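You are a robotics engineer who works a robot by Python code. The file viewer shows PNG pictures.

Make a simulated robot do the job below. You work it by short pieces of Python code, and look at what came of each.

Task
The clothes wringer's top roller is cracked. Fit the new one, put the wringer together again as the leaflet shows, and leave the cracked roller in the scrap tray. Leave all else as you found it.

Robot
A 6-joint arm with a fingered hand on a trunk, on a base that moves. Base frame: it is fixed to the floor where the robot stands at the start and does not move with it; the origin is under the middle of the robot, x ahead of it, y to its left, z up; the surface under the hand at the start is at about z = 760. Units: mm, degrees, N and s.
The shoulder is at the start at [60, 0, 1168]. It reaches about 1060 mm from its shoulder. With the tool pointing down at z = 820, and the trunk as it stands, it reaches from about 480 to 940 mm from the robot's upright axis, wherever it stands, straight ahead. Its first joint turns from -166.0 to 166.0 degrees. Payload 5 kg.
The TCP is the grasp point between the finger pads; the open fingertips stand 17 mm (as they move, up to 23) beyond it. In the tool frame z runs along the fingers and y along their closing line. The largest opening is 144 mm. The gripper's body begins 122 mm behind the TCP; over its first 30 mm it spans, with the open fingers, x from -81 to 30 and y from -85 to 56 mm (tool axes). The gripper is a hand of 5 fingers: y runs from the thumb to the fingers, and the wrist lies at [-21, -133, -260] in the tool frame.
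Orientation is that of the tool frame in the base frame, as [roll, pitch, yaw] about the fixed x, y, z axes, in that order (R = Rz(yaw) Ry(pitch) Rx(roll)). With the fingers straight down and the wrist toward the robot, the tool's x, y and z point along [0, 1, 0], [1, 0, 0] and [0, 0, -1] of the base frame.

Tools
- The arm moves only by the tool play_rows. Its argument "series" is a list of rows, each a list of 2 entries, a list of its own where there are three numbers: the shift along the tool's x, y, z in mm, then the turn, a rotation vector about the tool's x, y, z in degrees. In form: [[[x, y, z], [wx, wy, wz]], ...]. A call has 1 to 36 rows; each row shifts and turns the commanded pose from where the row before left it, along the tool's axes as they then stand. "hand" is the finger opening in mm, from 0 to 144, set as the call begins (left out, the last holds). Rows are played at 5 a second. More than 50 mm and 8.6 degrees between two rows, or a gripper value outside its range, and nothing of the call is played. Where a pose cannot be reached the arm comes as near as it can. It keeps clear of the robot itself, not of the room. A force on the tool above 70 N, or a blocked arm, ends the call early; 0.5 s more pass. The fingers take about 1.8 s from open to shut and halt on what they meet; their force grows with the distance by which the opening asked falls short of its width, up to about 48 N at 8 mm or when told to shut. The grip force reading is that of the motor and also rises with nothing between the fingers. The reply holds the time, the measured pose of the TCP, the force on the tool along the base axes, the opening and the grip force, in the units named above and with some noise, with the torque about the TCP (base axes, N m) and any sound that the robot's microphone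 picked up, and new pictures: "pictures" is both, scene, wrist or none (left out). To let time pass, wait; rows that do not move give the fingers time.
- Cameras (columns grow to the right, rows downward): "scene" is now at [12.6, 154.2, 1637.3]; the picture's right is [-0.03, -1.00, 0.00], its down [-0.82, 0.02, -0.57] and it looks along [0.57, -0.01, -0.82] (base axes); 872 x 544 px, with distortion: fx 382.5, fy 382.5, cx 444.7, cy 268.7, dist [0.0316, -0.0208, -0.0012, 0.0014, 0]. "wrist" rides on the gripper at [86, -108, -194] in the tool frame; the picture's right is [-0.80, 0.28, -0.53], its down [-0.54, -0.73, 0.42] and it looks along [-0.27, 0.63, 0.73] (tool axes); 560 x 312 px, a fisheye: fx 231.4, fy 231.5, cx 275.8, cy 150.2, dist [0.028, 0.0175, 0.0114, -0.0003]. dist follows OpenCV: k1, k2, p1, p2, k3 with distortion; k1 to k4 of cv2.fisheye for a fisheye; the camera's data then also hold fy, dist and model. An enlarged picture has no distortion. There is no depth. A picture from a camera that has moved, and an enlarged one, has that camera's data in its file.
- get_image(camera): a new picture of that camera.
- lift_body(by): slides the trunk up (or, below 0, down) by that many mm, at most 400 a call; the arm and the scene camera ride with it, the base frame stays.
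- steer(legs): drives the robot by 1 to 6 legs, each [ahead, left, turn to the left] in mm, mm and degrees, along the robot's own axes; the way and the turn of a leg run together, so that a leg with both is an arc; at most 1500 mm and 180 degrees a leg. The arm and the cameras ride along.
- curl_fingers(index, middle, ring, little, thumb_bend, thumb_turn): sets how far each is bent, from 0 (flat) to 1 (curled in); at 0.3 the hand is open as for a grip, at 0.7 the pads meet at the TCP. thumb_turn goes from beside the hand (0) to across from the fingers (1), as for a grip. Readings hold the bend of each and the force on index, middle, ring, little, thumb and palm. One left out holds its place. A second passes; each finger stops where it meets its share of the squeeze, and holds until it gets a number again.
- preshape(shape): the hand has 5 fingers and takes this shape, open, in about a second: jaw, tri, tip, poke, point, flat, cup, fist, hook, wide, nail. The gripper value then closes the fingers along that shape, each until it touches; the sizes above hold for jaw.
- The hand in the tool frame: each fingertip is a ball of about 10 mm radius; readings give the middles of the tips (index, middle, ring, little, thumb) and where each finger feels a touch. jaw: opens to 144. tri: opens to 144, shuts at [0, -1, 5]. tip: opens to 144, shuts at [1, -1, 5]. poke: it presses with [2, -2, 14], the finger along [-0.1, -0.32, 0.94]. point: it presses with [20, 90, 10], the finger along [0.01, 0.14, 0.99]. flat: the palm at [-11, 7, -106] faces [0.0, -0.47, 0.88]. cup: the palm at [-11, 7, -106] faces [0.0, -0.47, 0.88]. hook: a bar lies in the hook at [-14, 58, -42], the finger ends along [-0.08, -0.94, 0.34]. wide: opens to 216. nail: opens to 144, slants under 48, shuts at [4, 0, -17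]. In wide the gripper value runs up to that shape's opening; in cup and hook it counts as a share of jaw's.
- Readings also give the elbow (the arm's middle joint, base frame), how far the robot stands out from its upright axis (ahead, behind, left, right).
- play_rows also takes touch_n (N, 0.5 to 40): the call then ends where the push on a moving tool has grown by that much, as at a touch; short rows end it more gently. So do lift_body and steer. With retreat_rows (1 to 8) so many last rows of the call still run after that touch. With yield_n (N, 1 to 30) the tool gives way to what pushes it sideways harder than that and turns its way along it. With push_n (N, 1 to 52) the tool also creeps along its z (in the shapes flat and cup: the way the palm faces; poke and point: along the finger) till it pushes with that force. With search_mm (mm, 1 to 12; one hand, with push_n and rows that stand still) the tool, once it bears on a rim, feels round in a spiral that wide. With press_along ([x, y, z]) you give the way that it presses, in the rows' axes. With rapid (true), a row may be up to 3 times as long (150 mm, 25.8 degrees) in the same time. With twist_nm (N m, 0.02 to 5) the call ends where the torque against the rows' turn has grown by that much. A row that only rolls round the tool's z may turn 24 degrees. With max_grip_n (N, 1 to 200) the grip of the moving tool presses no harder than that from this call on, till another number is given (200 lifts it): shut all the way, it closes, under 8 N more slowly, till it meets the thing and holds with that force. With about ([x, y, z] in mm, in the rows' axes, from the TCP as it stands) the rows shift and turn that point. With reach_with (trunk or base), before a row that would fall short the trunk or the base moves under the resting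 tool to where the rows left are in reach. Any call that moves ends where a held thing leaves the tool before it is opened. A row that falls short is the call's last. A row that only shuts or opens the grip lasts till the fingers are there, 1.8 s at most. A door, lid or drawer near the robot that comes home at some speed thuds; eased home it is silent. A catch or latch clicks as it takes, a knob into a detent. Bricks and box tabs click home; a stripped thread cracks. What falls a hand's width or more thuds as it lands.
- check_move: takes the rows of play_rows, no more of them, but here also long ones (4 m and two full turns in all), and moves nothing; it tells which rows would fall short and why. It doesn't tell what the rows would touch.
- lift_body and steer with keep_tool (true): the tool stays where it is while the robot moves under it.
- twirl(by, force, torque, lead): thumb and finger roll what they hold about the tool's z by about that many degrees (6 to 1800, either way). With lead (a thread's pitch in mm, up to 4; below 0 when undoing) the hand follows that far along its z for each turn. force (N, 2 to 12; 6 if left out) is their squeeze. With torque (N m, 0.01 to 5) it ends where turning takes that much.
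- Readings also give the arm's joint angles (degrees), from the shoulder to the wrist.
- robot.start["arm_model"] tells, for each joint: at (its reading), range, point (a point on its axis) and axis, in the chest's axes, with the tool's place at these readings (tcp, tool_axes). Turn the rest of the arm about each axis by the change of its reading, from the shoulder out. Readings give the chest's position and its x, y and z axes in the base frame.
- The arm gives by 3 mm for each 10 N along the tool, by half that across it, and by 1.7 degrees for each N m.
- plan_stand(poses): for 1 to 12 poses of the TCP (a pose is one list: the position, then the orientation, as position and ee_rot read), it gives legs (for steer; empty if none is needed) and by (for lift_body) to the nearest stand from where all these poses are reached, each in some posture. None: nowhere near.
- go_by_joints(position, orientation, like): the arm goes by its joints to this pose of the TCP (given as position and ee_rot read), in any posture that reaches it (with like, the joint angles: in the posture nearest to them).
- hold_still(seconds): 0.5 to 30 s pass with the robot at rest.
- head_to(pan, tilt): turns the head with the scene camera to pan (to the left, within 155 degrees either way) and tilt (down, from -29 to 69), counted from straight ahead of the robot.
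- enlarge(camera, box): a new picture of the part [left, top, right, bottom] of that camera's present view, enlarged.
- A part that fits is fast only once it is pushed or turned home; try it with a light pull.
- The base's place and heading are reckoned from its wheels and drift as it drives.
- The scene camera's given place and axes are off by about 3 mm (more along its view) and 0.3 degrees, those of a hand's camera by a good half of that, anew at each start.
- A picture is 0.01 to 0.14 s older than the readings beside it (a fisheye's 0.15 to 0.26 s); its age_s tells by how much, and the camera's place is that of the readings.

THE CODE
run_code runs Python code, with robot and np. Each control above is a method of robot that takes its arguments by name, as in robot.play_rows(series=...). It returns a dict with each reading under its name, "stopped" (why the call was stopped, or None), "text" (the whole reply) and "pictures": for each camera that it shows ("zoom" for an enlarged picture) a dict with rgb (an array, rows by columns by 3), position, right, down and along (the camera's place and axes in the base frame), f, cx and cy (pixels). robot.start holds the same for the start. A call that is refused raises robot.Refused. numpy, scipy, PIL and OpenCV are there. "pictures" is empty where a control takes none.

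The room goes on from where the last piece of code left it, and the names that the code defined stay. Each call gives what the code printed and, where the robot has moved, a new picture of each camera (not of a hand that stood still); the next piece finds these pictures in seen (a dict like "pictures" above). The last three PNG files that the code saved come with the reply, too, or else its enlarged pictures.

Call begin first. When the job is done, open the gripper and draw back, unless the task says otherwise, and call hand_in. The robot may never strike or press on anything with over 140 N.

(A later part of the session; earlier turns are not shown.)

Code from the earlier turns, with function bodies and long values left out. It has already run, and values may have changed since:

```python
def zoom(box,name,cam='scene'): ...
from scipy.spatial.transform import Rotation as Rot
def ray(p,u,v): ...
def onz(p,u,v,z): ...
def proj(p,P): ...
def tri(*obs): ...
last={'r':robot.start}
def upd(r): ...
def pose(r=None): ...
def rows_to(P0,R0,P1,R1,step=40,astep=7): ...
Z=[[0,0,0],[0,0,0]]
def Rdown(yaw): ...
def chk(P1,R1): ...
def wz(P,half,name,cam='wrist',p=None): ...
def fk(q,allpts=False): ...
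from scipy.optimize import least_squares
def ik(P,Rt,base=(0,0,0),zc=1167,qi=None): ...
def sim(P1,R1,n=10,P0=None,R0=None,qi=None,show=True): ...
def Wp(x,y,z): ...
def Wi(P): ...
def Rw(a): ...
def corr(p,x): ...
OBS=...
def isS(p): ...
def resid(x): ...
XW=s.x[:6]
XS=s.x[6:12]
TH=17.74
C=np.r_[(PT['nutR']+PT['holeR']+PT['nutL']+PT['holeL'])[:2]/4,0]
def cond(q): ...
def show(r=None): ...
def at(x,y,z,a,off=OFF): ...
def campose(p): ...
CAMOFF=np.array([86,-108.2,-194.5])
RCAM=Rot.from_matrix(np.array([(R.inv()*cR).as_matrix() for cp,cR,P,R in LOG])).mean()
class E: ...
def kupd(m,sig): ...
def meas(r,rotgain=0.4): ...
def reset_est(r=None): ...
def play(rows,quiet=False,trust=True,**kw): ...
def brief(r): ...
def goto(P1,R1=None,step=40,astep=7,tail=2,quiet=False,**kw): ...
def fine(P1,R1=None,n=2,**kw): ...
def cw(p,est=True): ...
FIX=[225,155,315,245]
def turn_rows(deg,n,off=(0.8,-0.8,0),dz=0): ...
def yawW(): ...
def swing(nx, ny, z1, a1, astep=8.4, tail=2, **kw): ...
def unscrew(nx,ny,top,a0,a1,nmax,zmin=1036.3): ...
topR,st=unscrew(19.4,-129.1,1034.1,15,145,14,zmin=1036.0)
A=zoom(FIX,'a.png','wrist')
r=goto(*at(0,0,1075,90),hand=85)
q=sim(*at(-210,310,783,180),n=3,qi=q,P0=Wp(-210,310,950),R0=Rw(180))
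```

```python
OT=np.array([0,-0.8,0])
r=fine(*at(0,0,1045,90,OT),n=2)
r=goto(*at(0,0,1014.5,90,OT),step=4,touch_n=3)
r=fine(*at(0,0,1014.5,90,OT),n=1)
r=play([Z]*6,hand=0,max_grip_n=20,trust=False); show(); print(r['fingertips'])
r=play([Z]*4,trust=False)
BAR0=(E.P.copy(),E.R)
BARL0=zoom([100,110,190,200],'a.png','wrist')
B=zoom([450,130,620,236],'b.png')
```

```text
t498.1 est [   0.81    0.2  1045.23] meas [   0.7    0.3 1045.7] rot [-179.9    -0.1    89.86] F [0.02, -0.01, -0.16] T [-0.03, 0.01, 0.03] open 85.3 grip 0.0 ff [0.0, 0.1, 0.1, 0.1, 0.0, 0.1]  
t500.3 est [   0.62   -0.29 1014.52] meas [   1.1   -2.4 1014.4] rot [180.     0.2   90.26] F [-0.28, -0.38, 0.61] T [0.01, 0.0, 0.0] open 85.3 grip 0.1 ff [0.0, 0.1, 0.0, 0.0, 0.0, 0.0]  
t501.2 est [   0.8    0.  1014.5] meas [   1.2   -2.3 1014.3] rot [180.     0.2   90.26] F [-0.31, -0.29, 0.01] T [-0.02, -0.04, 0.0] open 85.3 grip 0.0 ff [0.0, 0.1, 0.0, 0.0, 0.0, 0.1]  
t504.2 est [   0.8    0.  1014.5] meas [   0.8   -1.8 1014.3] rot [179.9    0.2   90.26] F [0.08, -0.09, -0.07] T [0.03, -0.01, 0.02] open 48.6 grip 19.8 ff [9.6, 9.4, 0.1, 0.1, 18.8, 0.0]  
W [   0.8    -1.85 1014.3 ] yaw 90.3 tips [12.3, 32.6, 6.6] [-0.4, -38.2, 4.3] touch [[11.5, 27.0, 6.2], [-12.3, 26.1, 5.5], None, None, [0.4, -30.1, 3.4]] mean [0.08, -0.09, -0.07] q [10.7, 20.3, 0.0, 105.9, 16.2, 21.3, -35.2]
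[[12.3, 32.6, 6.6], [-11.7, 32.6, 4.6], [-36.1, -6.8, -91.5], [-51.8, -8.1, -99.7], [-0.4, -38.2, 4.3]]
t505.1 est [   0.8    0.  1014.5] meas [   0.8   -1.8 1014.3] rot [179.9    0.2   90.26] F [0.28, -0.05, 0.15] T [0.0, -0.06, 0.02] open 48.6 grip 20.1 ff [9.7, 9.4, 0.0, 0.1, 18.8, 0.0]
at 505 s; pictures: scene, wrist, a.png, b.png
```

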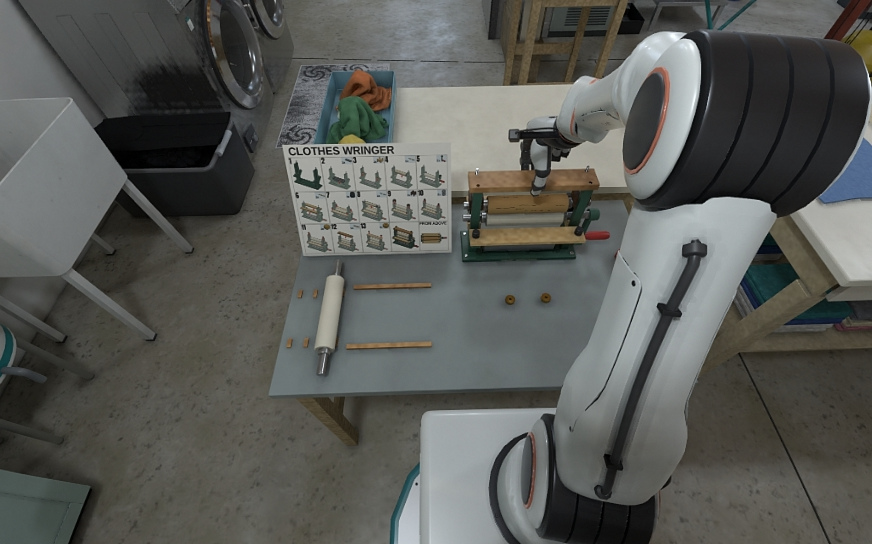

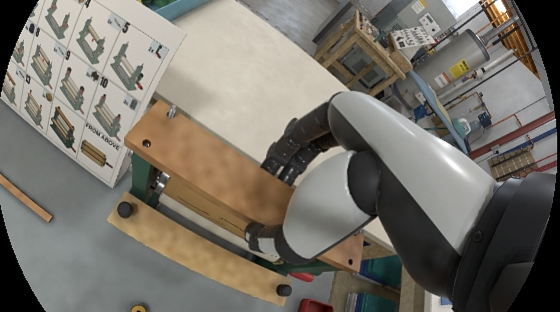

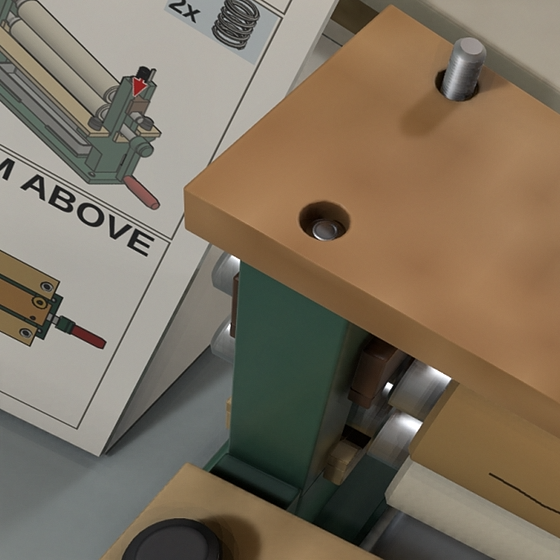

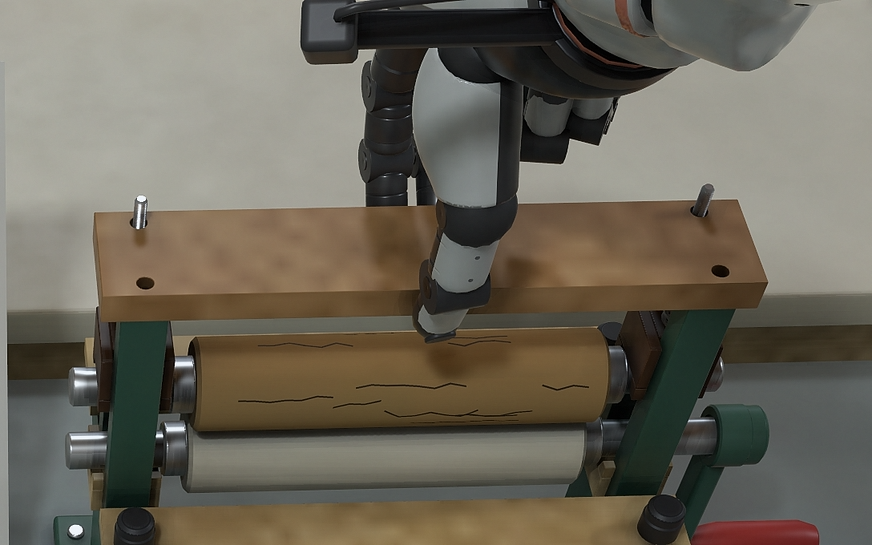

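```python
for i in range(4):
    r=play([[[0,0,-2],[0,0,0]]]*3+[Z]*3,touch_n=6,trust=False)
    if r['stopped']: break
A=zoom([100,110,190,200],'a.png','wrist')
B=zoom([450,130,620,236],'b.png')
```

```text
t506.5 est [   0.8     0.01 1020.5 ] meas [   0.6   -0.  1019.1] rot [180.     0.2   90.26] F [0.14, -0.66, -1.86] T [-0.02, -0.01, 0.05] open 48.2 grip 20.2 ff [9.4, 9.5, 0.1, 0.0, 18.8, 0.0]  
t507.9 est [   0.8     0.02 1026.5 ] meas [  -0.4    0.6 1025.9] rot [180.     0.2   90.26] F [0.08, -0.62, -1.89] T [-0.03, -0.03, 0.0] open 48.8 grip 19.9 ff [9.4, 9.5, 0.1, 0.0, 18.8, 0.0]  
t509.3 est [   0.8     0.03 1032.5 ] meas [   0.9    0.7 1032.3] rot [180.     0.2   90.26] F [0.49, 0.36, -1.81] T [0.01, 0.0, 0.02] open 48.8 grip 20.1 ff [9.5, 9.4, 0.0, 0.0, 18.9, 0.0]  
t510.7 est [   0.8     0.03 1038.5 ] meas [   0.4   -1.5 1039.3] rot [180.     0.2   90.26] F [0.31, 0.01, -1.52] T [-0.01, -0.03, 0.0] open 48.8 grip 20.0 ff [9.4, 9.5, 0.0, 0.1, 18.9, 0.0]
at 511 s; pictures: scene, wrist, a.png, b.png
```

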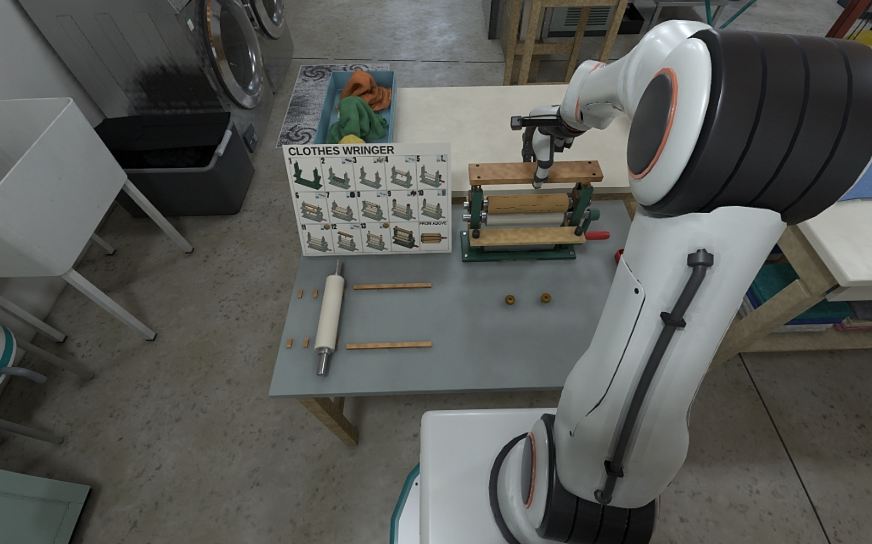

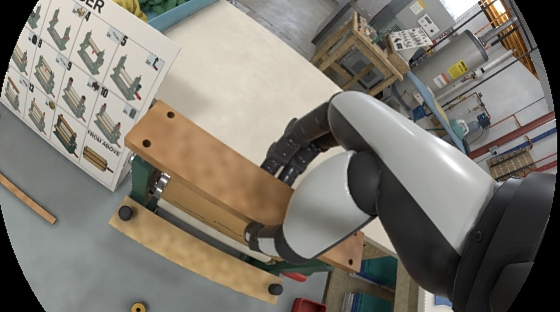

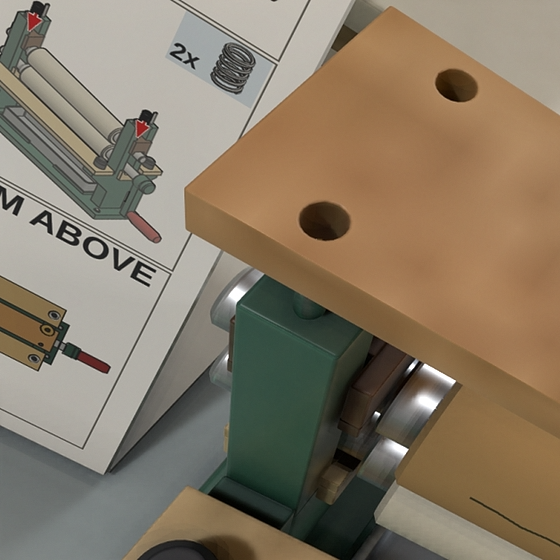

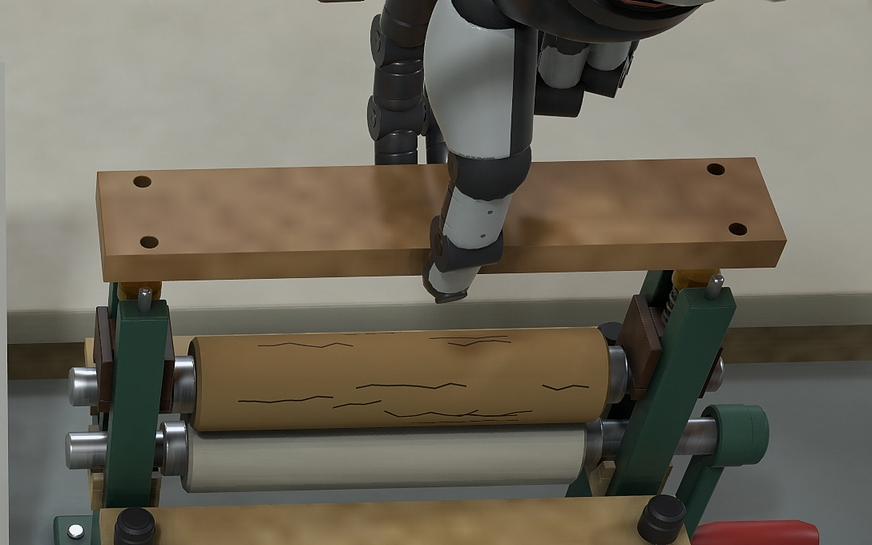

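```python
r=play([[[0,0,-2],[0,0,0]]]*6+[Z]*3,touch_n=6)
assert not r['stopped']
r=goto(*at(0,0,1080,90,OT),step=10)
r=goto(*at(-210,150,1080,140,OT),step=25,astep=5)
r=goto(*at(-215,310,1000,180,OT),step=25,astep=5)
r=goto(*at(-215,310,830,180,OT),step=25)
B=zoom([290,240,500,390],'b.png')
```

```text
t512.7 est [   0.8     0.03 1050.58] meas [   1.1   -0.8 1051.5] rot [180.     0.2   90.26] F [-0.05, 0.02, -1.97] T [0.0, 0.03, 0.02] open 48.8 grip 20.4 ff [9.5, 9.4, 0.0, 0.1, 18.8, 0.1]  
t513.9 est [   0.83    0.08 1079.9 ] meas [   0.2    0.5 1079.1] rot [180.     0.2   90.26] F [-0.2, -0.2, -1.33] T [-0.01, 0.02, 0.0] open 48.8 grip 20.3 ff [9.5, 9.4, 0.1, 0.0, 18.8, 0.0]  
t517.3 est [-208.8   151.06 1079.85] meas [-208.2  151.5 1080. ] rot [180.    -0.1  139.86] F [-0.71, 0.03, -1.89] T [0.01, 0.04, 0.01] open 48.8 grip 20.2 ff [9.5, 9.3, 0.0, 0.1, 18.8, 0.0]  
t519.7 est [-215.47  311.13 1000.27] meas [-216.2  311.1 1000.7] rot [-179.9     0.   -179.84] F [-0.1, 1.13, -2.26] T [0.0, -0.02, -0.03] open 48.8 grip 20.0 ff [9.6, 9.4, 0.1, 0.0, 18.8, 0.0]  
t521.6 est [-214.95  310.83  829.62] meas [-214.9  311.2  828.5] rot [-180.     -0.1  -179.94] F [0.52, 0.65, -2.89] T [0.03, 0.0, 0.02] open 48.8 grip 19.8 ff [9.5, 9.3, 0.1, 0.0, 18.7, 0.0]
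at 522 s; pictures: scene, wrist, b.png
```

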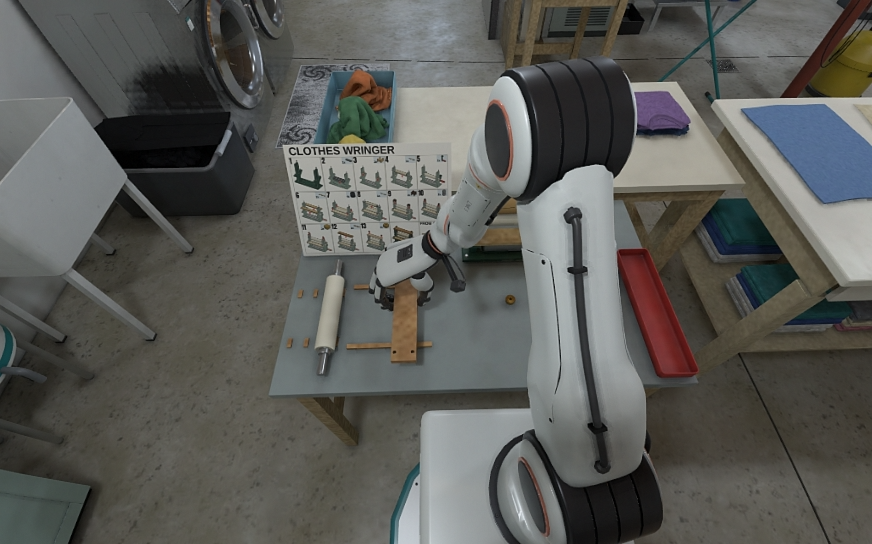

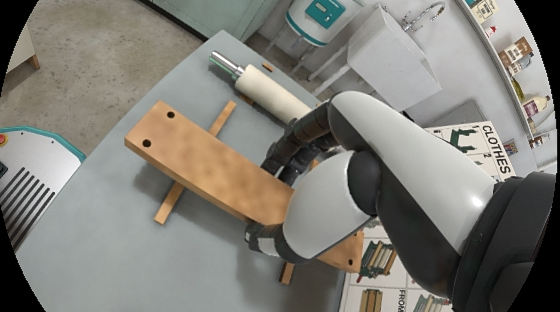

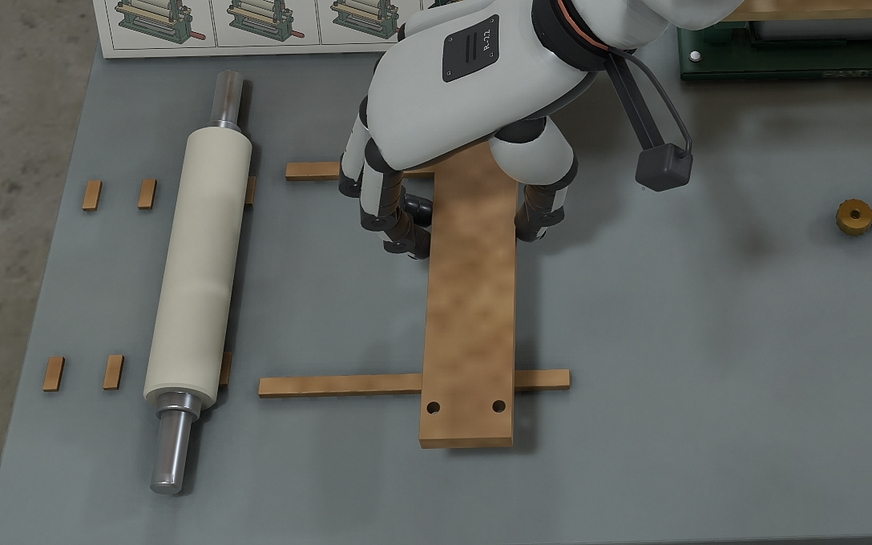

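```python
r=goto(*at(-215,310,795,180,OT),step=15)
r=goto(*at(-215,310,772,180,OT),step=1,touch_n=2.5); show()
r=play([Z]*4,trust=False)
A=zoom([100,110,190,200],'a.png','wrist')
```

```text
t522.6 est [-214.66  310.83  794.55] meas [-214.6  310.5  793.4] rot [-180.     -0.1  -179.94] F [0.22, -0.07, -1.82] T [0.02, -0.02, 0.0] open 48.8 grip 19.8 ff [9.5, 9.3, 0.0, 0.0, 18.6, 0.0]  
t526.4 est [-214.85  310.81  781.72] meas [-213.8  311.7  781.7] rot [-180.     -0.1  -179.94] F [1.2, 0.0, -1.5] T [0.03, 0.0, -0.02] open 48.6 grip 20.0 ff [9.1, 9.7, 0.1, 0.0, 18.6, 0.1] STOP: stopped in row 16: the force on the tool changed by as much as was asked; the commanded pose now lies on the row's line, as far along as the tool got 
W [-213.75  311.74  781.7 ] yaw -179.9 tips [12.3, 32.6, 6.6] [0.0, -38.6, 3.3] touch [[12.1, 26.3, 6.0], [-13.3, 25.3, 4.8], None, None, [-0.4, -30.1, 3.9]] mean None q [-13.0, 41.4, 0.0, 116.3, 61.5, 44.1, -154.5]
t527.2 est [-214.85  310.81  781.72] meas [-213.6  311.8  781.8] rot [-180.     -0.1  -179.94] F [-0.02, 0.03, -1.57] T [0.01, 0.0, -0.01] open 48.6 grip 20.2 ff [9.1, 9.7, 0.0, 0.0, 18.6, 0.0]
at 527 s; pictures: scene, wrist, a.png
```

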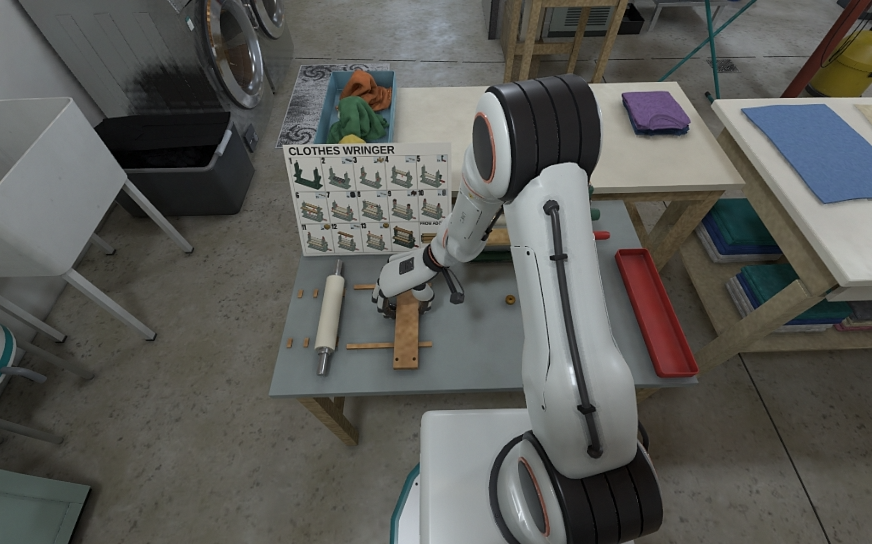

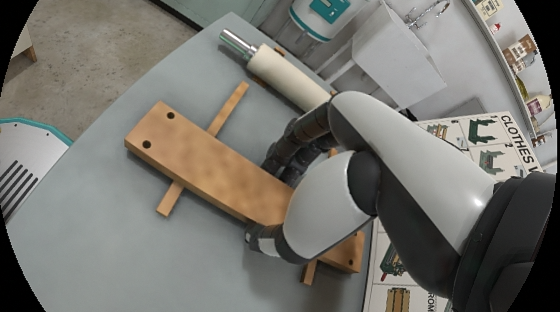

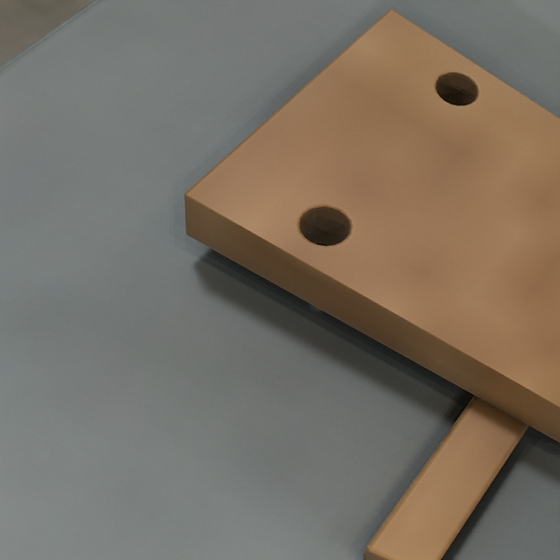

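```python
r=play([[[0,0,0.7],[0,0,0]]]+[Z]*4,trust=False)
r=play([Z]*3,hand=80)
BARtab=(E.P.copy(),E.R); BARtabA=zoom([100,110,190,200],'c.png','wrist')
r=goto(E.P+[0,0,50],step=12)
r=goto(*at(-215,310,1000,180,OT))
r=upd(robot.preshape(shape='tip'))
r=goto(*at(-150,150,1080,150),hand=50)
r=goto(*at(30,100,1060,150),tail=4)
r=fine(*at(30,100,1060,150),n=1)
def clean(p):
    # wrist picture with the filtered pose and the fitted mounting error
    q=dict(p); Rc=(E.R*RCAM).as_matrix()
    q['position']=E.P+E.R.apply(CAMOFF); q['right'],q['down'],q['along']=Rc.T
    return corr(q,XW)
U1=clean(wz(Wp(0,129,990),42,'a.png'))
SU=cw(wz(Wp(0,129,990),30,'b.png','scene'))
```

```text
t528.3 est [-214.85  310.81  781.02] meas [-213.8  311.7  781.5] rot [-180.     -0.1  -179.94] F [0.1, 0.01, -0.94] T [0.01, 0.02, -0.03] open 48.3 grip 20.4 ff [9.3, 9.6, 0.0, 0.0, 18.6, 0.0]  
t530.1 est [-214.65  310.61  780.63] meas [-214.   310.6  780.2] rot [-180.     -0.1  -179.94] F [-0.06, 0.15, 0.07] T [0.02, -0.01, 0.0] open 80.4 grip 0.1 ff [0.0, 0.1, 0.1, 0.0, 0.0, 0.1]  
t531.6 est [-214.6   310.82  830.43] meas [-214.   312.2  829.5] rot [-180.     -0.1  -180.04] F [-0.26, -0.27, -0.12] T [0.0, 0.0, 0.02] open 80.4 grip 0.1 ff [0.0, 0.1, 0.1, 0.0, 0.1, 0.0]  
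t533.2 est [-215.02  310.53  999.9 ] meas [-214.8  310.3  999.3] rot [-180.      0.   -179.94] F [-0.94, -0.61, 1.17] T [-0.02, 0.01, -0.02] open 80.5 grip 0.2 ff [0.0, 0.1, 0.0, 0.0, 0.0, 0.0]  
t536.0 est [-149.26  150.02 1079.78] meas [-149.1  149.8 1079.1] rot [179.7   -0.2  149.86] F [0.57, -0.85, 0.29] T [-0.01, 0.0, -0.02] open 51.1 grip 0.1 ff [0.1, 0.1, 0.0, 0.0, 0.0, 0.0]  
t538.1 est [  30.03  100.4  1060.6 ] meas [  30.6  100.3 1061.7] rot [-179.9     0.    149.96] F [0.66, 0.09, -0.07] T [0.0, -0.03, -0.01] open 49.3 grip 0.1 ff [0.0, 0.0, 0.0, 0.1, 0.0, 0.0]  
t539.5 est [  30.73  100.21 1060.26] meas [  30.1   98.3 1059.8] rot [-179.9     0.1   149.96] F [-0.19, -0.08, -0.07] T [0.0, 0.01, -0.01] open 49.3 grip 0.0 ff [0.1, 0.0, 0.1, 0.0, 0.0, 0.0]
at 540 s; pictures: scene, wrist, c.png, a.png, b.png
```

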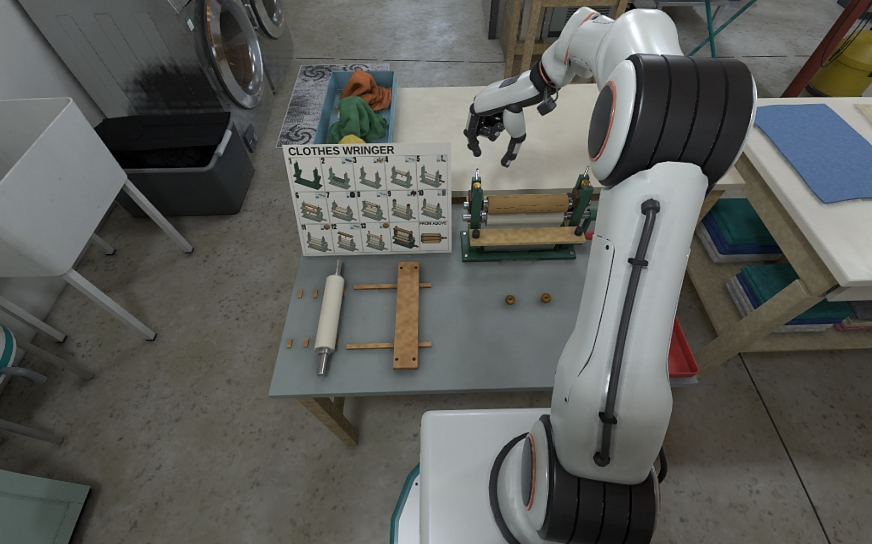

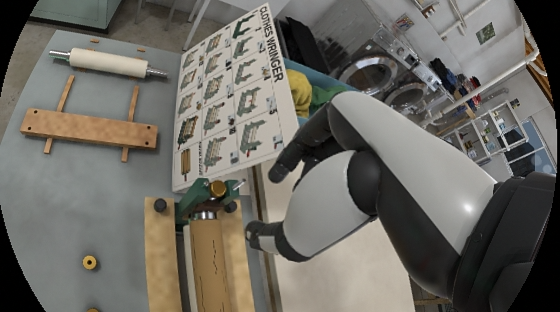

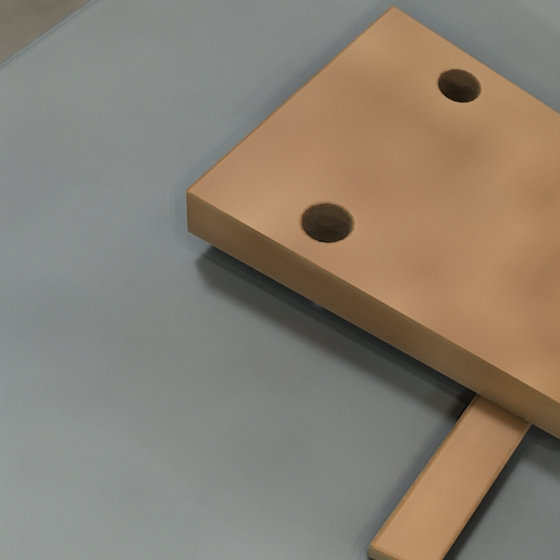

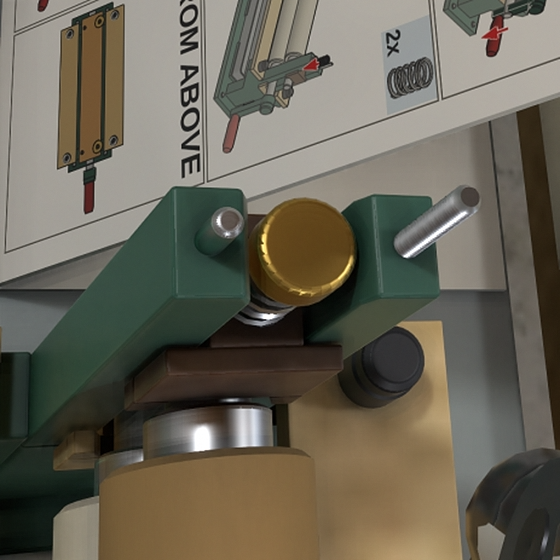

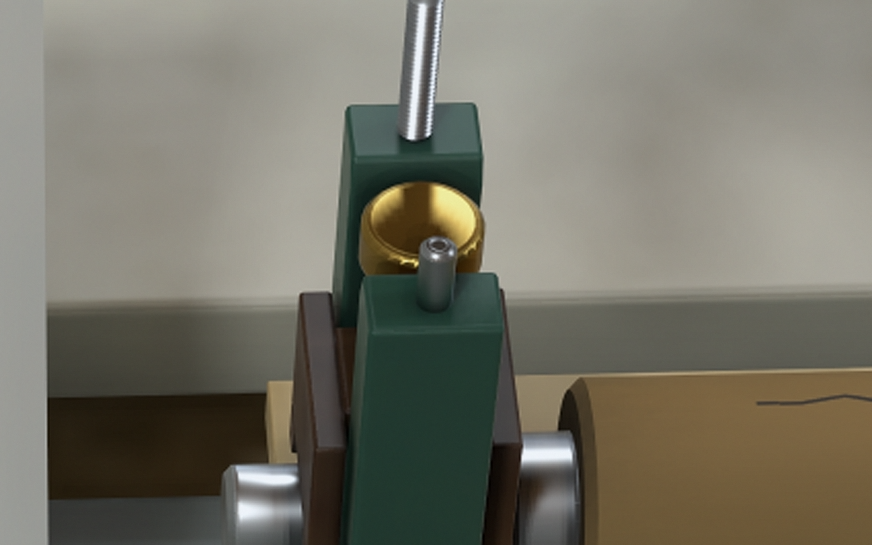

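```python
r=goto(*at(-30,150,1070,70))
r=fine(*at(-30,150,1060,10),n=2)
U2=clean(wz(Wp(0,129,985),42,'a.png'))
r=fine(*at(-60,215,1075,-10),n=2)
U3=clean(wz(Wp(0,129,975),36,'b.png'))
```

```text
t542.5 est [ -29.61  148.95 1070.49] meas [ -29.8  149.6 1071.1] rot [179.9   -0.4   69.86] F [-0.41, -0.56, -0.2] T [-0.03, 0.0, -0.02] open 49.1 grip 0.0 ff [0.0, 0.0, 0.0, 0.1, 0.1, 0.1]  
t546.5 est [ -30.13  149.42 1059.71] meas [ -29.5  150.4 1059.1] rot [-179.8    -0.3    10.06] F [0.19, -0.17, -0.27] T [-0.02, 0.02, -0.03] open 49.1 grip 0.3 ff [0.1, 0.0, 0.0, 0.0, 0.1, 0.1]  
t548.7 est [ -60.75  214.25 1075.08] meas [ -61.3  213.9 1075.4] rot [179.9    0.1  -10.04] F [0.0, 0.04, 0.41] T [0.01, -0.02, 0.02] open 49.1 grip 0.2 ff [0.1, 0.1, 0.0, 0.1, 0.1, 0.1]
at 549 s; pictures: scene, wrist, a.png, b.png
```

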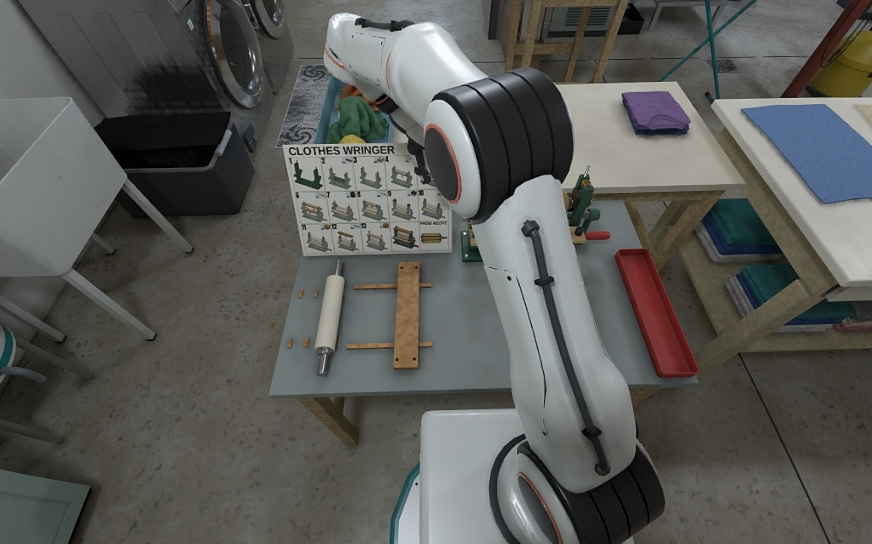

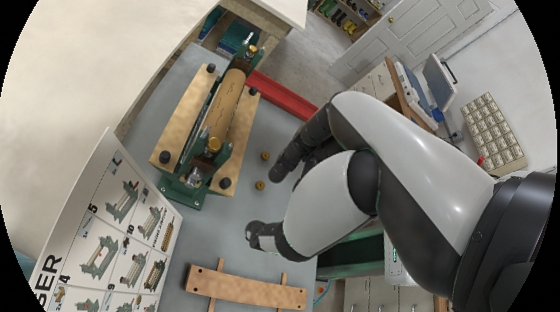

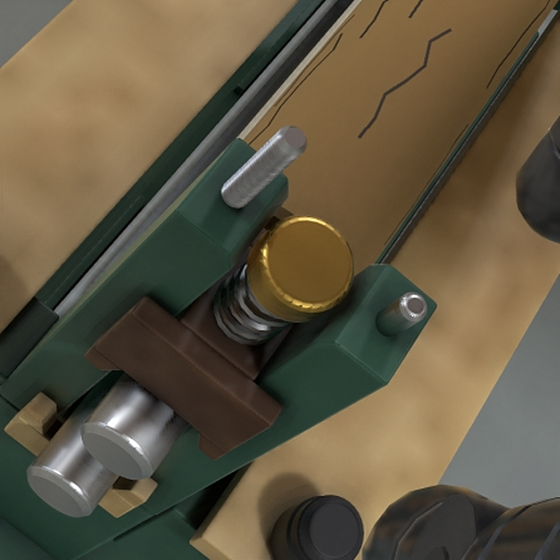

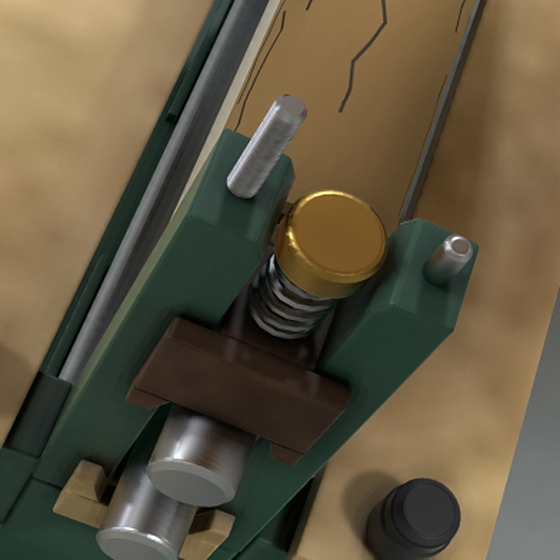

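```python
def T(n,*o):
    X,e=tri(*o); print(n,Wi(X).round(1),e); return Wi(X)
T('cap',(U1,308,245),(U2,308,261),(U3,338,233))
T('stud',(U1,470,196),(U2,294,138),(U3,291,106))
T('pin',(U1,228,220),(U2,413,305),(U3,458,247))
T('fp in+',(U1,241,189),(U2,335,339),(U3,399,311))
T('fp fr+',(U1,176,187),(U2,387,383),(U3,453,330))
T('fp fr-',(U1,176,296),(U2,435,305),(U3,478,244))
T('fp in-',(U1,246,300),(U2,386,264),(U3,424,221))
T('bp bk+',(U1,434,196),(U2,175,208),(U3,195,219))
T('bp in+',(U1,374,196),(U2,225,254),(U3,256,241))
T('bp in-',(U1,381,293),(U2,289,177),(U3,292,158))
T('fl bo',(U2,131,312),(U3,167,336),(SU,301,293))
T('fl bi',(U2,146,296),(U3,178,317),(SU,331,293))
T('fl fi',(U2,281,405),(U3,350,386),(SU,345,446))
T('fl fo',(U2,269,424),(U3,343,404),(SU,316,448))
T('ifl b',(U1,342,369),(SU,500,290));T('ifl f',(U1,166,372),(SU,521,441))
T('shaft',(U2,117,452),(U3,190,480));T('shaft2',(U2,58,492),(U3,136,548))
def ony(p,u,v,y):
    o,d=ray(p,u,v); o=Wi(o); d=Rot.from_euler('z',-TH,degrees=True).apply(d); return o+d*(y-o[1])/d[1]
def onx(p,u,v,x):
    o,d=ray(p,u,v); o=Wi(o); d=Rot.from_euler('z',-TH,degrees=True).apply(d); return o+d*(x-o[0])/d[0]
def onzW(p,u,v,z): return Wi(onz(p,u,v,z))
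print('cap edges',[onzW(U3,u,v,999) for u,v in [(284,225),(387,243)]])
print('flange bottom',[ony(U3,u,v,147) for u,v in [(127,402),(153,409),(295,465),(270,455),(200,402),(165,338)]])
```

```text
cap [  -0.4  130.9 1000.9] [2.1, 1.1, 1.0]
stud [  19.4  131.1 1032.2] [1.7, 1.0, 0.9]
pin [ -20.   131.1 1014. ] [2.1, 1.2, 1.0]
fp in+ [ -14.3  141.5 1002.6] [1.5, 2.1, 0.7]
fp fr+ [ -26.5  141.3 1002.8] [1.6, 0.9, 0.8]
fp fr- [ -26.4  120.7 1002.1] [1.7, 0.8, 0.9]
fp in- [ -13.9  120.3 1001.4] [1.2, 1.3, 0.2]
bp bk+ [  25.6  141.5 1003.1] [1.3, 1.6, 0.3]
bp in+ [  13.3  141.1 1002.2] [1.9, 0.9, 1.1]
bp in- [  13.   120.8 1003. ] [1.9, 1.3, 0.7]
fl bo [ 19.  146.  966.6] [0.2, 0.4, 0.4]
fl bi [ 18.7 141.1 966.6] [0.2, 0.5, 0.7]
fl fi [-17.7 141.4 967.2] [0.3, 0.3, 0.5]
fl fo [-17.8 146.  967.1] [0.5, 0.2, 0.4]
ifl b [ 14.2 113.3 971.7] [0.7, 0.7]
ifl f [-22.7 113.5 973.3] [0.9, 0.9]
shaft [  0.3 157.9 932.2] [0.5, 0.5]
shaft2 [  0.4 157.9 885.1] [0.3, 0.3]
cap edges [array([ 10.1 , 132.61, 999.  ]), array([ -9.16, 126.85, 999.  ])]
flange bottom [array([ 18.69, 147.  , 933.38]), array([ 13.45, 147.  , 934.76]), array([-18.46, 147.  , 934.19]), array([-12.66, 147.  , 934.36]), array([  6.36, 147.  , 945.98]), array([ 19.28, 147.  , 966.57])]
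at 549 s; pictures: none, as the robot has not moved
```

```python
p=robot.get_image(camera='wrist')['pictures']['wrist']
cp,cR=campose(p)
print(E.R.inv().apply(cp-E.P),np.degrees(((E.R*RCAM).inv()*cR).as_rotvec()),E.R.as_euler('xyz',degrees=True),last['r']['ee_rot'])
def uncorr(p,x):
    q=dict(p); R2=np.stack([p['right'],p['down'],p['along']],1)
    Rc=R2@Rot.from_rotvec(np.radians(x[3:6])).as_matrix().T
    q['position']=np.array(p['position'])-Rc@x[:3]; q['right'],q['down'],q['along']=Rc.T
    return q
u1,u2,u3=[uncorr(p,XW) for p in (U1,U2,U3)]; su=uncorr(SU,XS)
OBS.update({'cap':[(u1,308,245),(u2,308,261),(u3,338,233),(su,421,219)],
'stud':[(u1,470,196),(u2,294,138),(u3,291,106)],
'pin':[(u1,228,220),(u2,413,305),(u3,458,247),(su,438,245)],
'fpfr+':[(u1,176,187),(u2,387,383),(u3,453,330),(su,360,333)],
'fpin-':[(u1,246,300),(u2,386,264),(u3,424,221),(su,496,273)],
'bpbk+':[(u1,434,196),(u2,175,208),(u3,195,219),(su,348,105)]})
names=list(OBS)
cams={}
for n in names:
    for p,u,v in OBS[n]:
        if not isS(p): cams.setdefault(tuple(np.round(p['position'],1)),len(cams))
nc=len(cams)
def resid(x):
    out=[]; b=12+3*len(names)
    for i,n in enumerate(names):
        X=x[12+3*i:15+3*i]
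        for p,u,v in OBS[n]:
            o,d=ray(corr(p,x[6:12] if isS(p) else x[:6]),u,v)
            if not isS(p):
                k=cams[tuple(np.round(p['position'],1))]; o=o+x[b+3*k:b+3*k+3]
            e=(X-o)-d*((X-o)@d); out+=list(e/0.25)
    out+=list(x[:3]/2)+list(x[3:6]/0.2)+list(x[6:9]/3.5)+list(x[9:12]/0.3)+list(x[b:]/0.6)
    g=lambda n:x[12+3*names.index(n):15+3*names.index(n)]
    out+=list((g('stud')-g('nutL'))[:2]/0.2)+list((g('pin')-g('holeL'))[:2]/0.5)
    out+=[(g(n)[2]-1017.2)/0.3 for n in ['holeR','FR','BR','holeL','FL','BL']]
    return np.array(out)
x0=np.r_[XW,XS,np.concatenate([tri(*OBS[n])[0] for n in names]),np.zeros(3*nc)]
s=least_squares(resid,x0)
print(s.x[:6],s.x[6:12],np.sqrt(np.mean(s.fun**2)))
for i,n in enumerate(names): print(n,Wi(s.x[12+3*i:15+3*i]))
for k,i in cams.items(): print(Wi(k).round(0),Wi(C+s.x[12+3*len(names)+3*i:][:3]))
```

```text
[  85.76 -108.13 -194.75] [ 0.07  0.09 -0.1 ] [179.96   0.04   7.72] [179.9, 0.1, 7.7]
[ 1.42 -0.08 -2.69  0.19 -0.04  0.15] [ 8.3  -2.07  3.87 -0.14 -0.33  0.07] 1.001302935526492
nutR [  19.26 -128.98 1034.07]
holeR [ -20.82 -129.03 1017.37]
FR [ -28.47 -148.6  1017.05]
BR [  26.82 -148.91 1017.12]
nutL [  19.43  130.08 1034.6 ]
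holeL [ -20.26  129.95 1017.5 ]
FL [ -27.96  149.81 1017.5 ]
BL [  27.91  149.93 1016.61]
cap [  -0.5   130.02 1000.57]
stud [  19.39  130.1  1031.6 ]
pin [ -20.33  130.04 1013.58]
fpfr+ [ -26.91  140.85 1002.02]
fpin- [ -14.13  119.2  1001.19]
bpbk+ [  25.65  140.45 1002.23]
[-186. -125. 1282.] [-0.56 -0.57 -0.24]
[-124. -292. 1184.] [-0.3   0.4   0.56]
[ -31.  128. 1281.] [ 0.52  1.99 -0.08]
[  46.    1. 1280.] [-0.74 -0.12  0.12]
[  45.  239. 1280.] [ 0.53 -0.27 -0.33]
[ -98.   50. 1255.] [ 0.88 -1.13 -0.17]
[  35.  271. 1254.] [-0.26  0.03 -0.1 ]
[  43.  306. 1269.] [-0.18 -0.09  0.5 ]
at 549 s; pictures: none, as the robot has not moved
```

```python
XW=s.x[:6].copy();XS=s.x[6:12].copy()
YL=130.0;YR=-129.0;X0=-0.5
r=goto(*at(-30,150,1080,60))
r=goto(*at(X0,YL,1075,180),hand=40)
r=fine(*at(X0,YL,1050,180),n=2)
r=goto(*at(X0,YL,1022,180),step=4,touch_n=2)
r=fine(*at(X0,YL,1022,180),n=1)
A=clean(zoom(FIX,'a.png','wrist'))
B=cw(wz(Wp(0,130,1010),36,'b.png','scene'))
print(proj(A,[Wp(X0,YL,1000.6),Wp(19.4,130,1031.6),Wp(-20.3,130,1013.6)]))
```

```text
t551.4 est [ -29.1   148.86 1080.06] meas [ -29.1  147.7 1080. ] rot [-179.7     0.     60.16] F [0.35, 0.6, -0.37] T [0.03, -0.01, 0.0] open 49.1 grip 0.1 ff [0.1, 0.0, 0.0, 0.0, 0.1, 0.1]  
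t555.7 est [   0.72  129.93 1074.77] meas [   1.5  130.3 1074.7] rot [ 179.8     0.   -179.84] F [-0.5, -0.04, 0.76] T [0.03, -0.03, -0.01] open 40.1 grip 0.1 ff [0.0, 0.0, 0.0, 0.1, 0.0, 0.0]  
t557.5 est [   0.03  131.   1050.22] meas [   0.1  130.6 1049.9] rot [-179.7    -0.1  -179.84] F [-0.15, 0.27, 0.25] T [0.01, 0.02, 0.01] open 40.1 grip 0.1 ff [0.0, 0.0, 0.1, 0.1, 0.0, 0.1]  
t560.4 est [   0.09  130.9  1021.77] meas [   0.2  130.7 1019.4] rot [-179.7    -0.1  -179.84] F [-0.01, -0.06, 0.09] T [0.04, 0.01, 0.01] open 40.1 grip 0.0 ff [0.0, 0.0, 0.0, 0.0, 0.0, 0.1]  
t561.2 est [  -0.01  131.   1021.95] meas [   0.5  132.1 1021.6] rot [ 179.9    -0.1  -180.44] F [-0.14, 0.24, 0.09] T [-0.04, 0.01, 0.02] open 40.1 grip 0.0 ff [0.1, 0.0, 0.0, 0.0, 0.0, 0.0]  
[[221.13 298.7 ]
 [400.43 308.27]
 [164.43 226.8 ]]
at 561 s; pictures: scene, wrist, a.png, b.png
```

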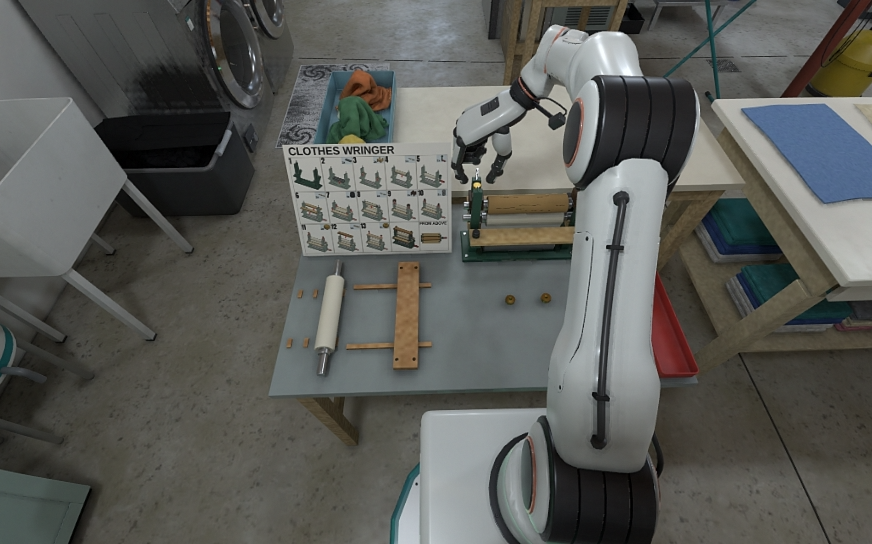

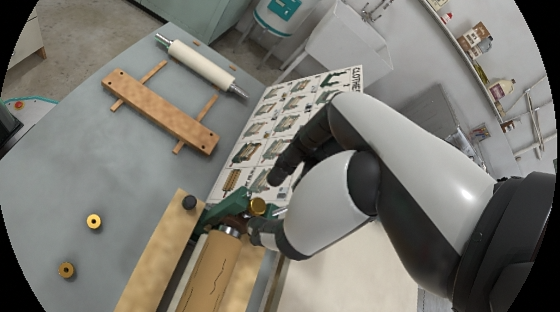

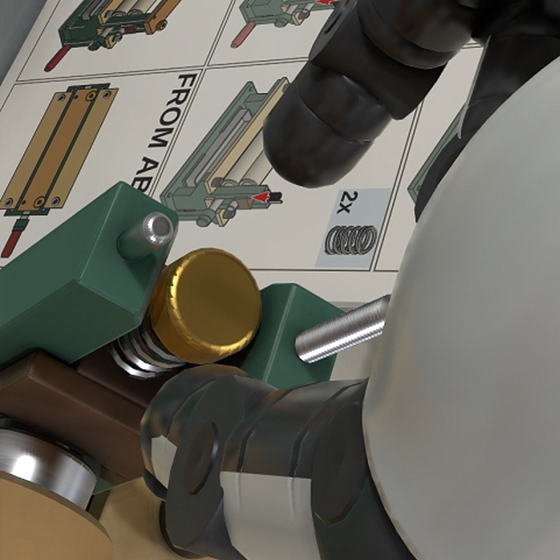

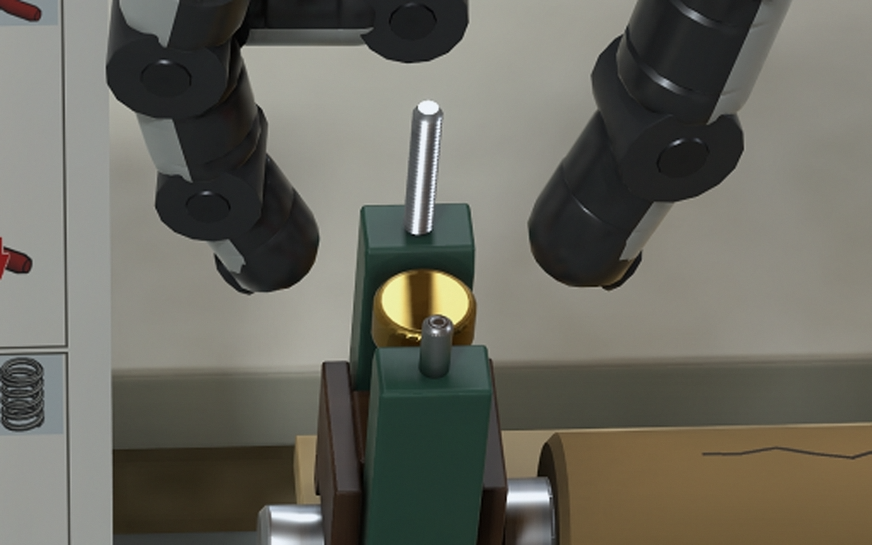

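```python
print('middle DIP',onx(B,412,20,3),'index tip',onx(B,268,240,0),'thumb tip',onx(B,578,232,0),Wi(E.P))
r=goto(*at(X0-0.6,YL-0.3,1002.0,180),step=3,touch_n=2)
r=play([Z]*3,hand=0,max_grip_n=5,trust=False); show()
r=play([Z]*3,trust=False); show()
CAPL0=(clean(zoom(FIX,'a.png','wrist')),E.P.copy(),E.R)
B=cw(wz(Wp(0,130,1000),30,'b.png','scene'))
```

```text
middle DIP [   3.    136.11 1066.74] index tip [   0.    161.04 1016.87] thumb tip [   0.    101.18 1016.98] [  -0.01  131.   1021.95]
t563.2 est [  -0.54  130.63 1002.01] meas [  -0.4  130.4 1002.5] rot [ 179.9     0.3  -179.94] F [-0.06, 0.19, -0.09] T [-0.01, -0.02, -0.03] open 40.1 grip 0.0 ff [0.1, 0.1, 0.0, 0.0, 0.1, 0.0]  
t565.3 est [  -0.54  130.63 1002.01] meas [  -0.3  130.4 1002.5] rot [ 179.9     0.3  -179.94] F [0.16, 0.03, -0.03] T [0.0, 0.03, 0.0] open 14.5 grip 5.1 ff [5.4, 0.0, 0.0, 0.1, 5.6, 0.0]  
W [  -0.27  130.36 1002.5 ] yaw -179.9 tips [1.4, 16.1, 6.3] [-0.2, -21.6, 4.1] touch [[-0.7, 7.9, 6.0], None, None, None, [-0.8, -11.7, 3.2]] mean [0.16, 0.03, -0.03] q [6.6, 43.1, 0.0, 71.5, 12.6, 88.5, -136.9]
t566.1 est [  -0.54  130.63 1002.01] meas [  -0.3  130.4 1002.5] rot [ 179.9     0.3  -179.94] F [-0.34, -0.06, -0.04] T [0.0, -0.04, 0.01] open 14.5 grip 4.9 ff [5.3, 0.0, 0.0, 0.0, 5.4, 0.0]  
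W [  -0.27  130.36 1002.5 ] yaw -179.9 tips [1.4, 16.1, 6.3] [-0.2, -21.6, 4.1] touch [[-1.4, 7.9, 6.6], None, None, None, [-0.7, -11.9, 4.4]] mean [-0.34, -0.06, -0.04] q [6.6, 43.1, 0.0, 71.5, 12.6, 88.5, -136.9]
at 566 s; pictures: scene, wrist, a.png, b.png
```

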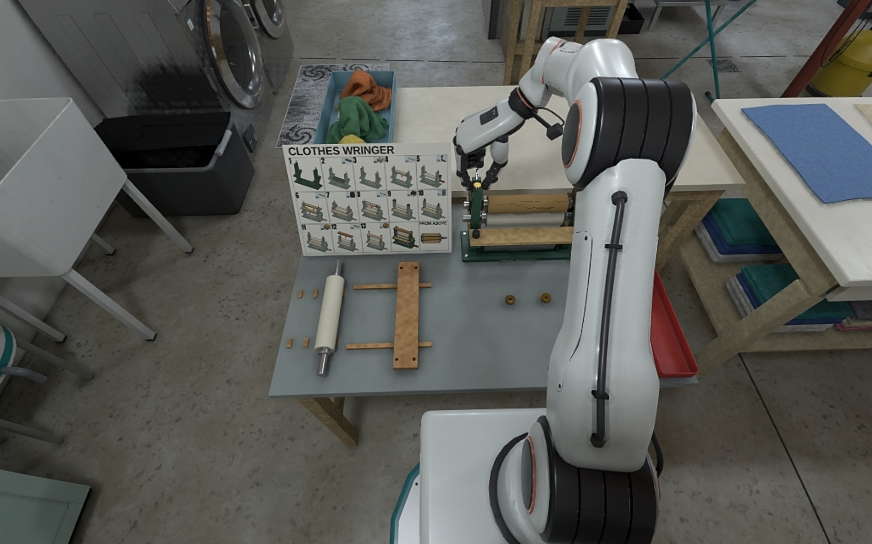

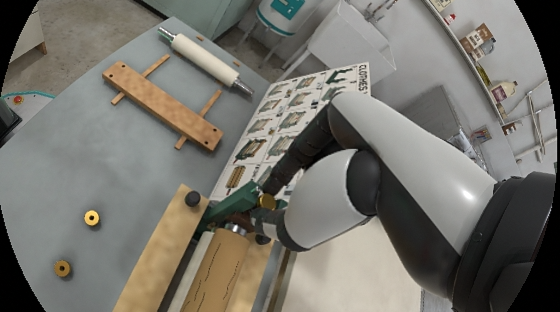

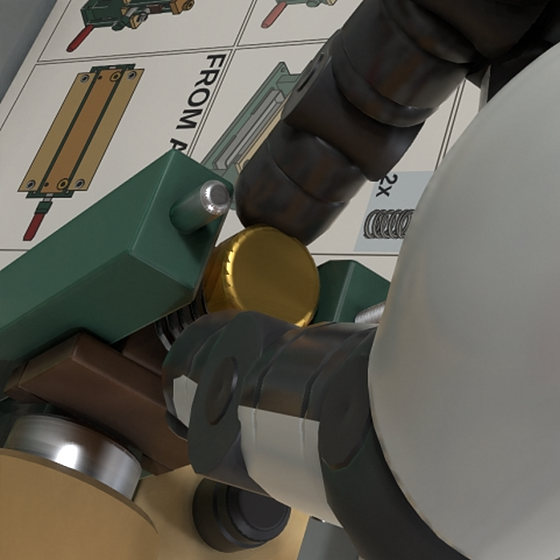

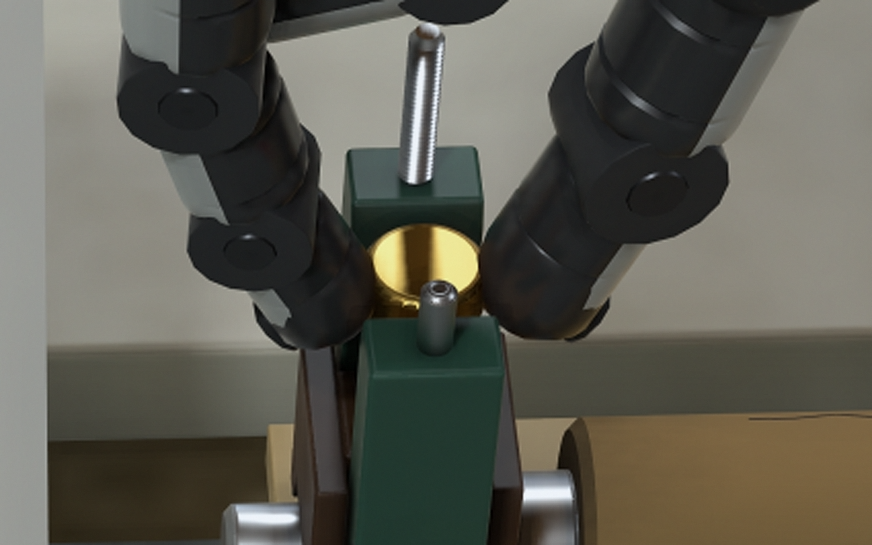

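```python
r=play([[[0,0,-1.5],[0,0,0]]]*8+[Z]*3,touch_n=3)
A=clean(zoom(FIX,'a.png','wrist'))
r=play([[[0,0,-2],[0,0,0]]]*8+[Z]*3,touch_n=3)
B=cw(wz(Wp(0,130,1015),30,'b.png','scene'))
A2=clean(zoom(FIX,'c.png','wrist'))
```

```text
t568.5 est [  -0.43  130.68 1013.96] meas [   0.6  131.9 1013.5] rot [ 179.9     0.3  -179.94] F [-0.26, -0.27, -0.06] T [0.0, -0.05, -0.02] open 14.5 grip 4.9 ff [5.5, 0.0, 0.0, 0.1, 5.5, 0.0]  
t570.9 est [  -0.47  130.72 1029.81] meas [  -0.1  131.1 1028. ] rot [ 179.9     0.3  -179.94] F [-0.31, -0.12, -0.09] T [0.0, 0.04, -0.01] open 14.5 grip 5.2 ff [5.3, 0.0, 0.1, 0.0, 5.6, 0.0]
at 571 s; pictures: scene, wrist, a.png, b.png, c.png
```

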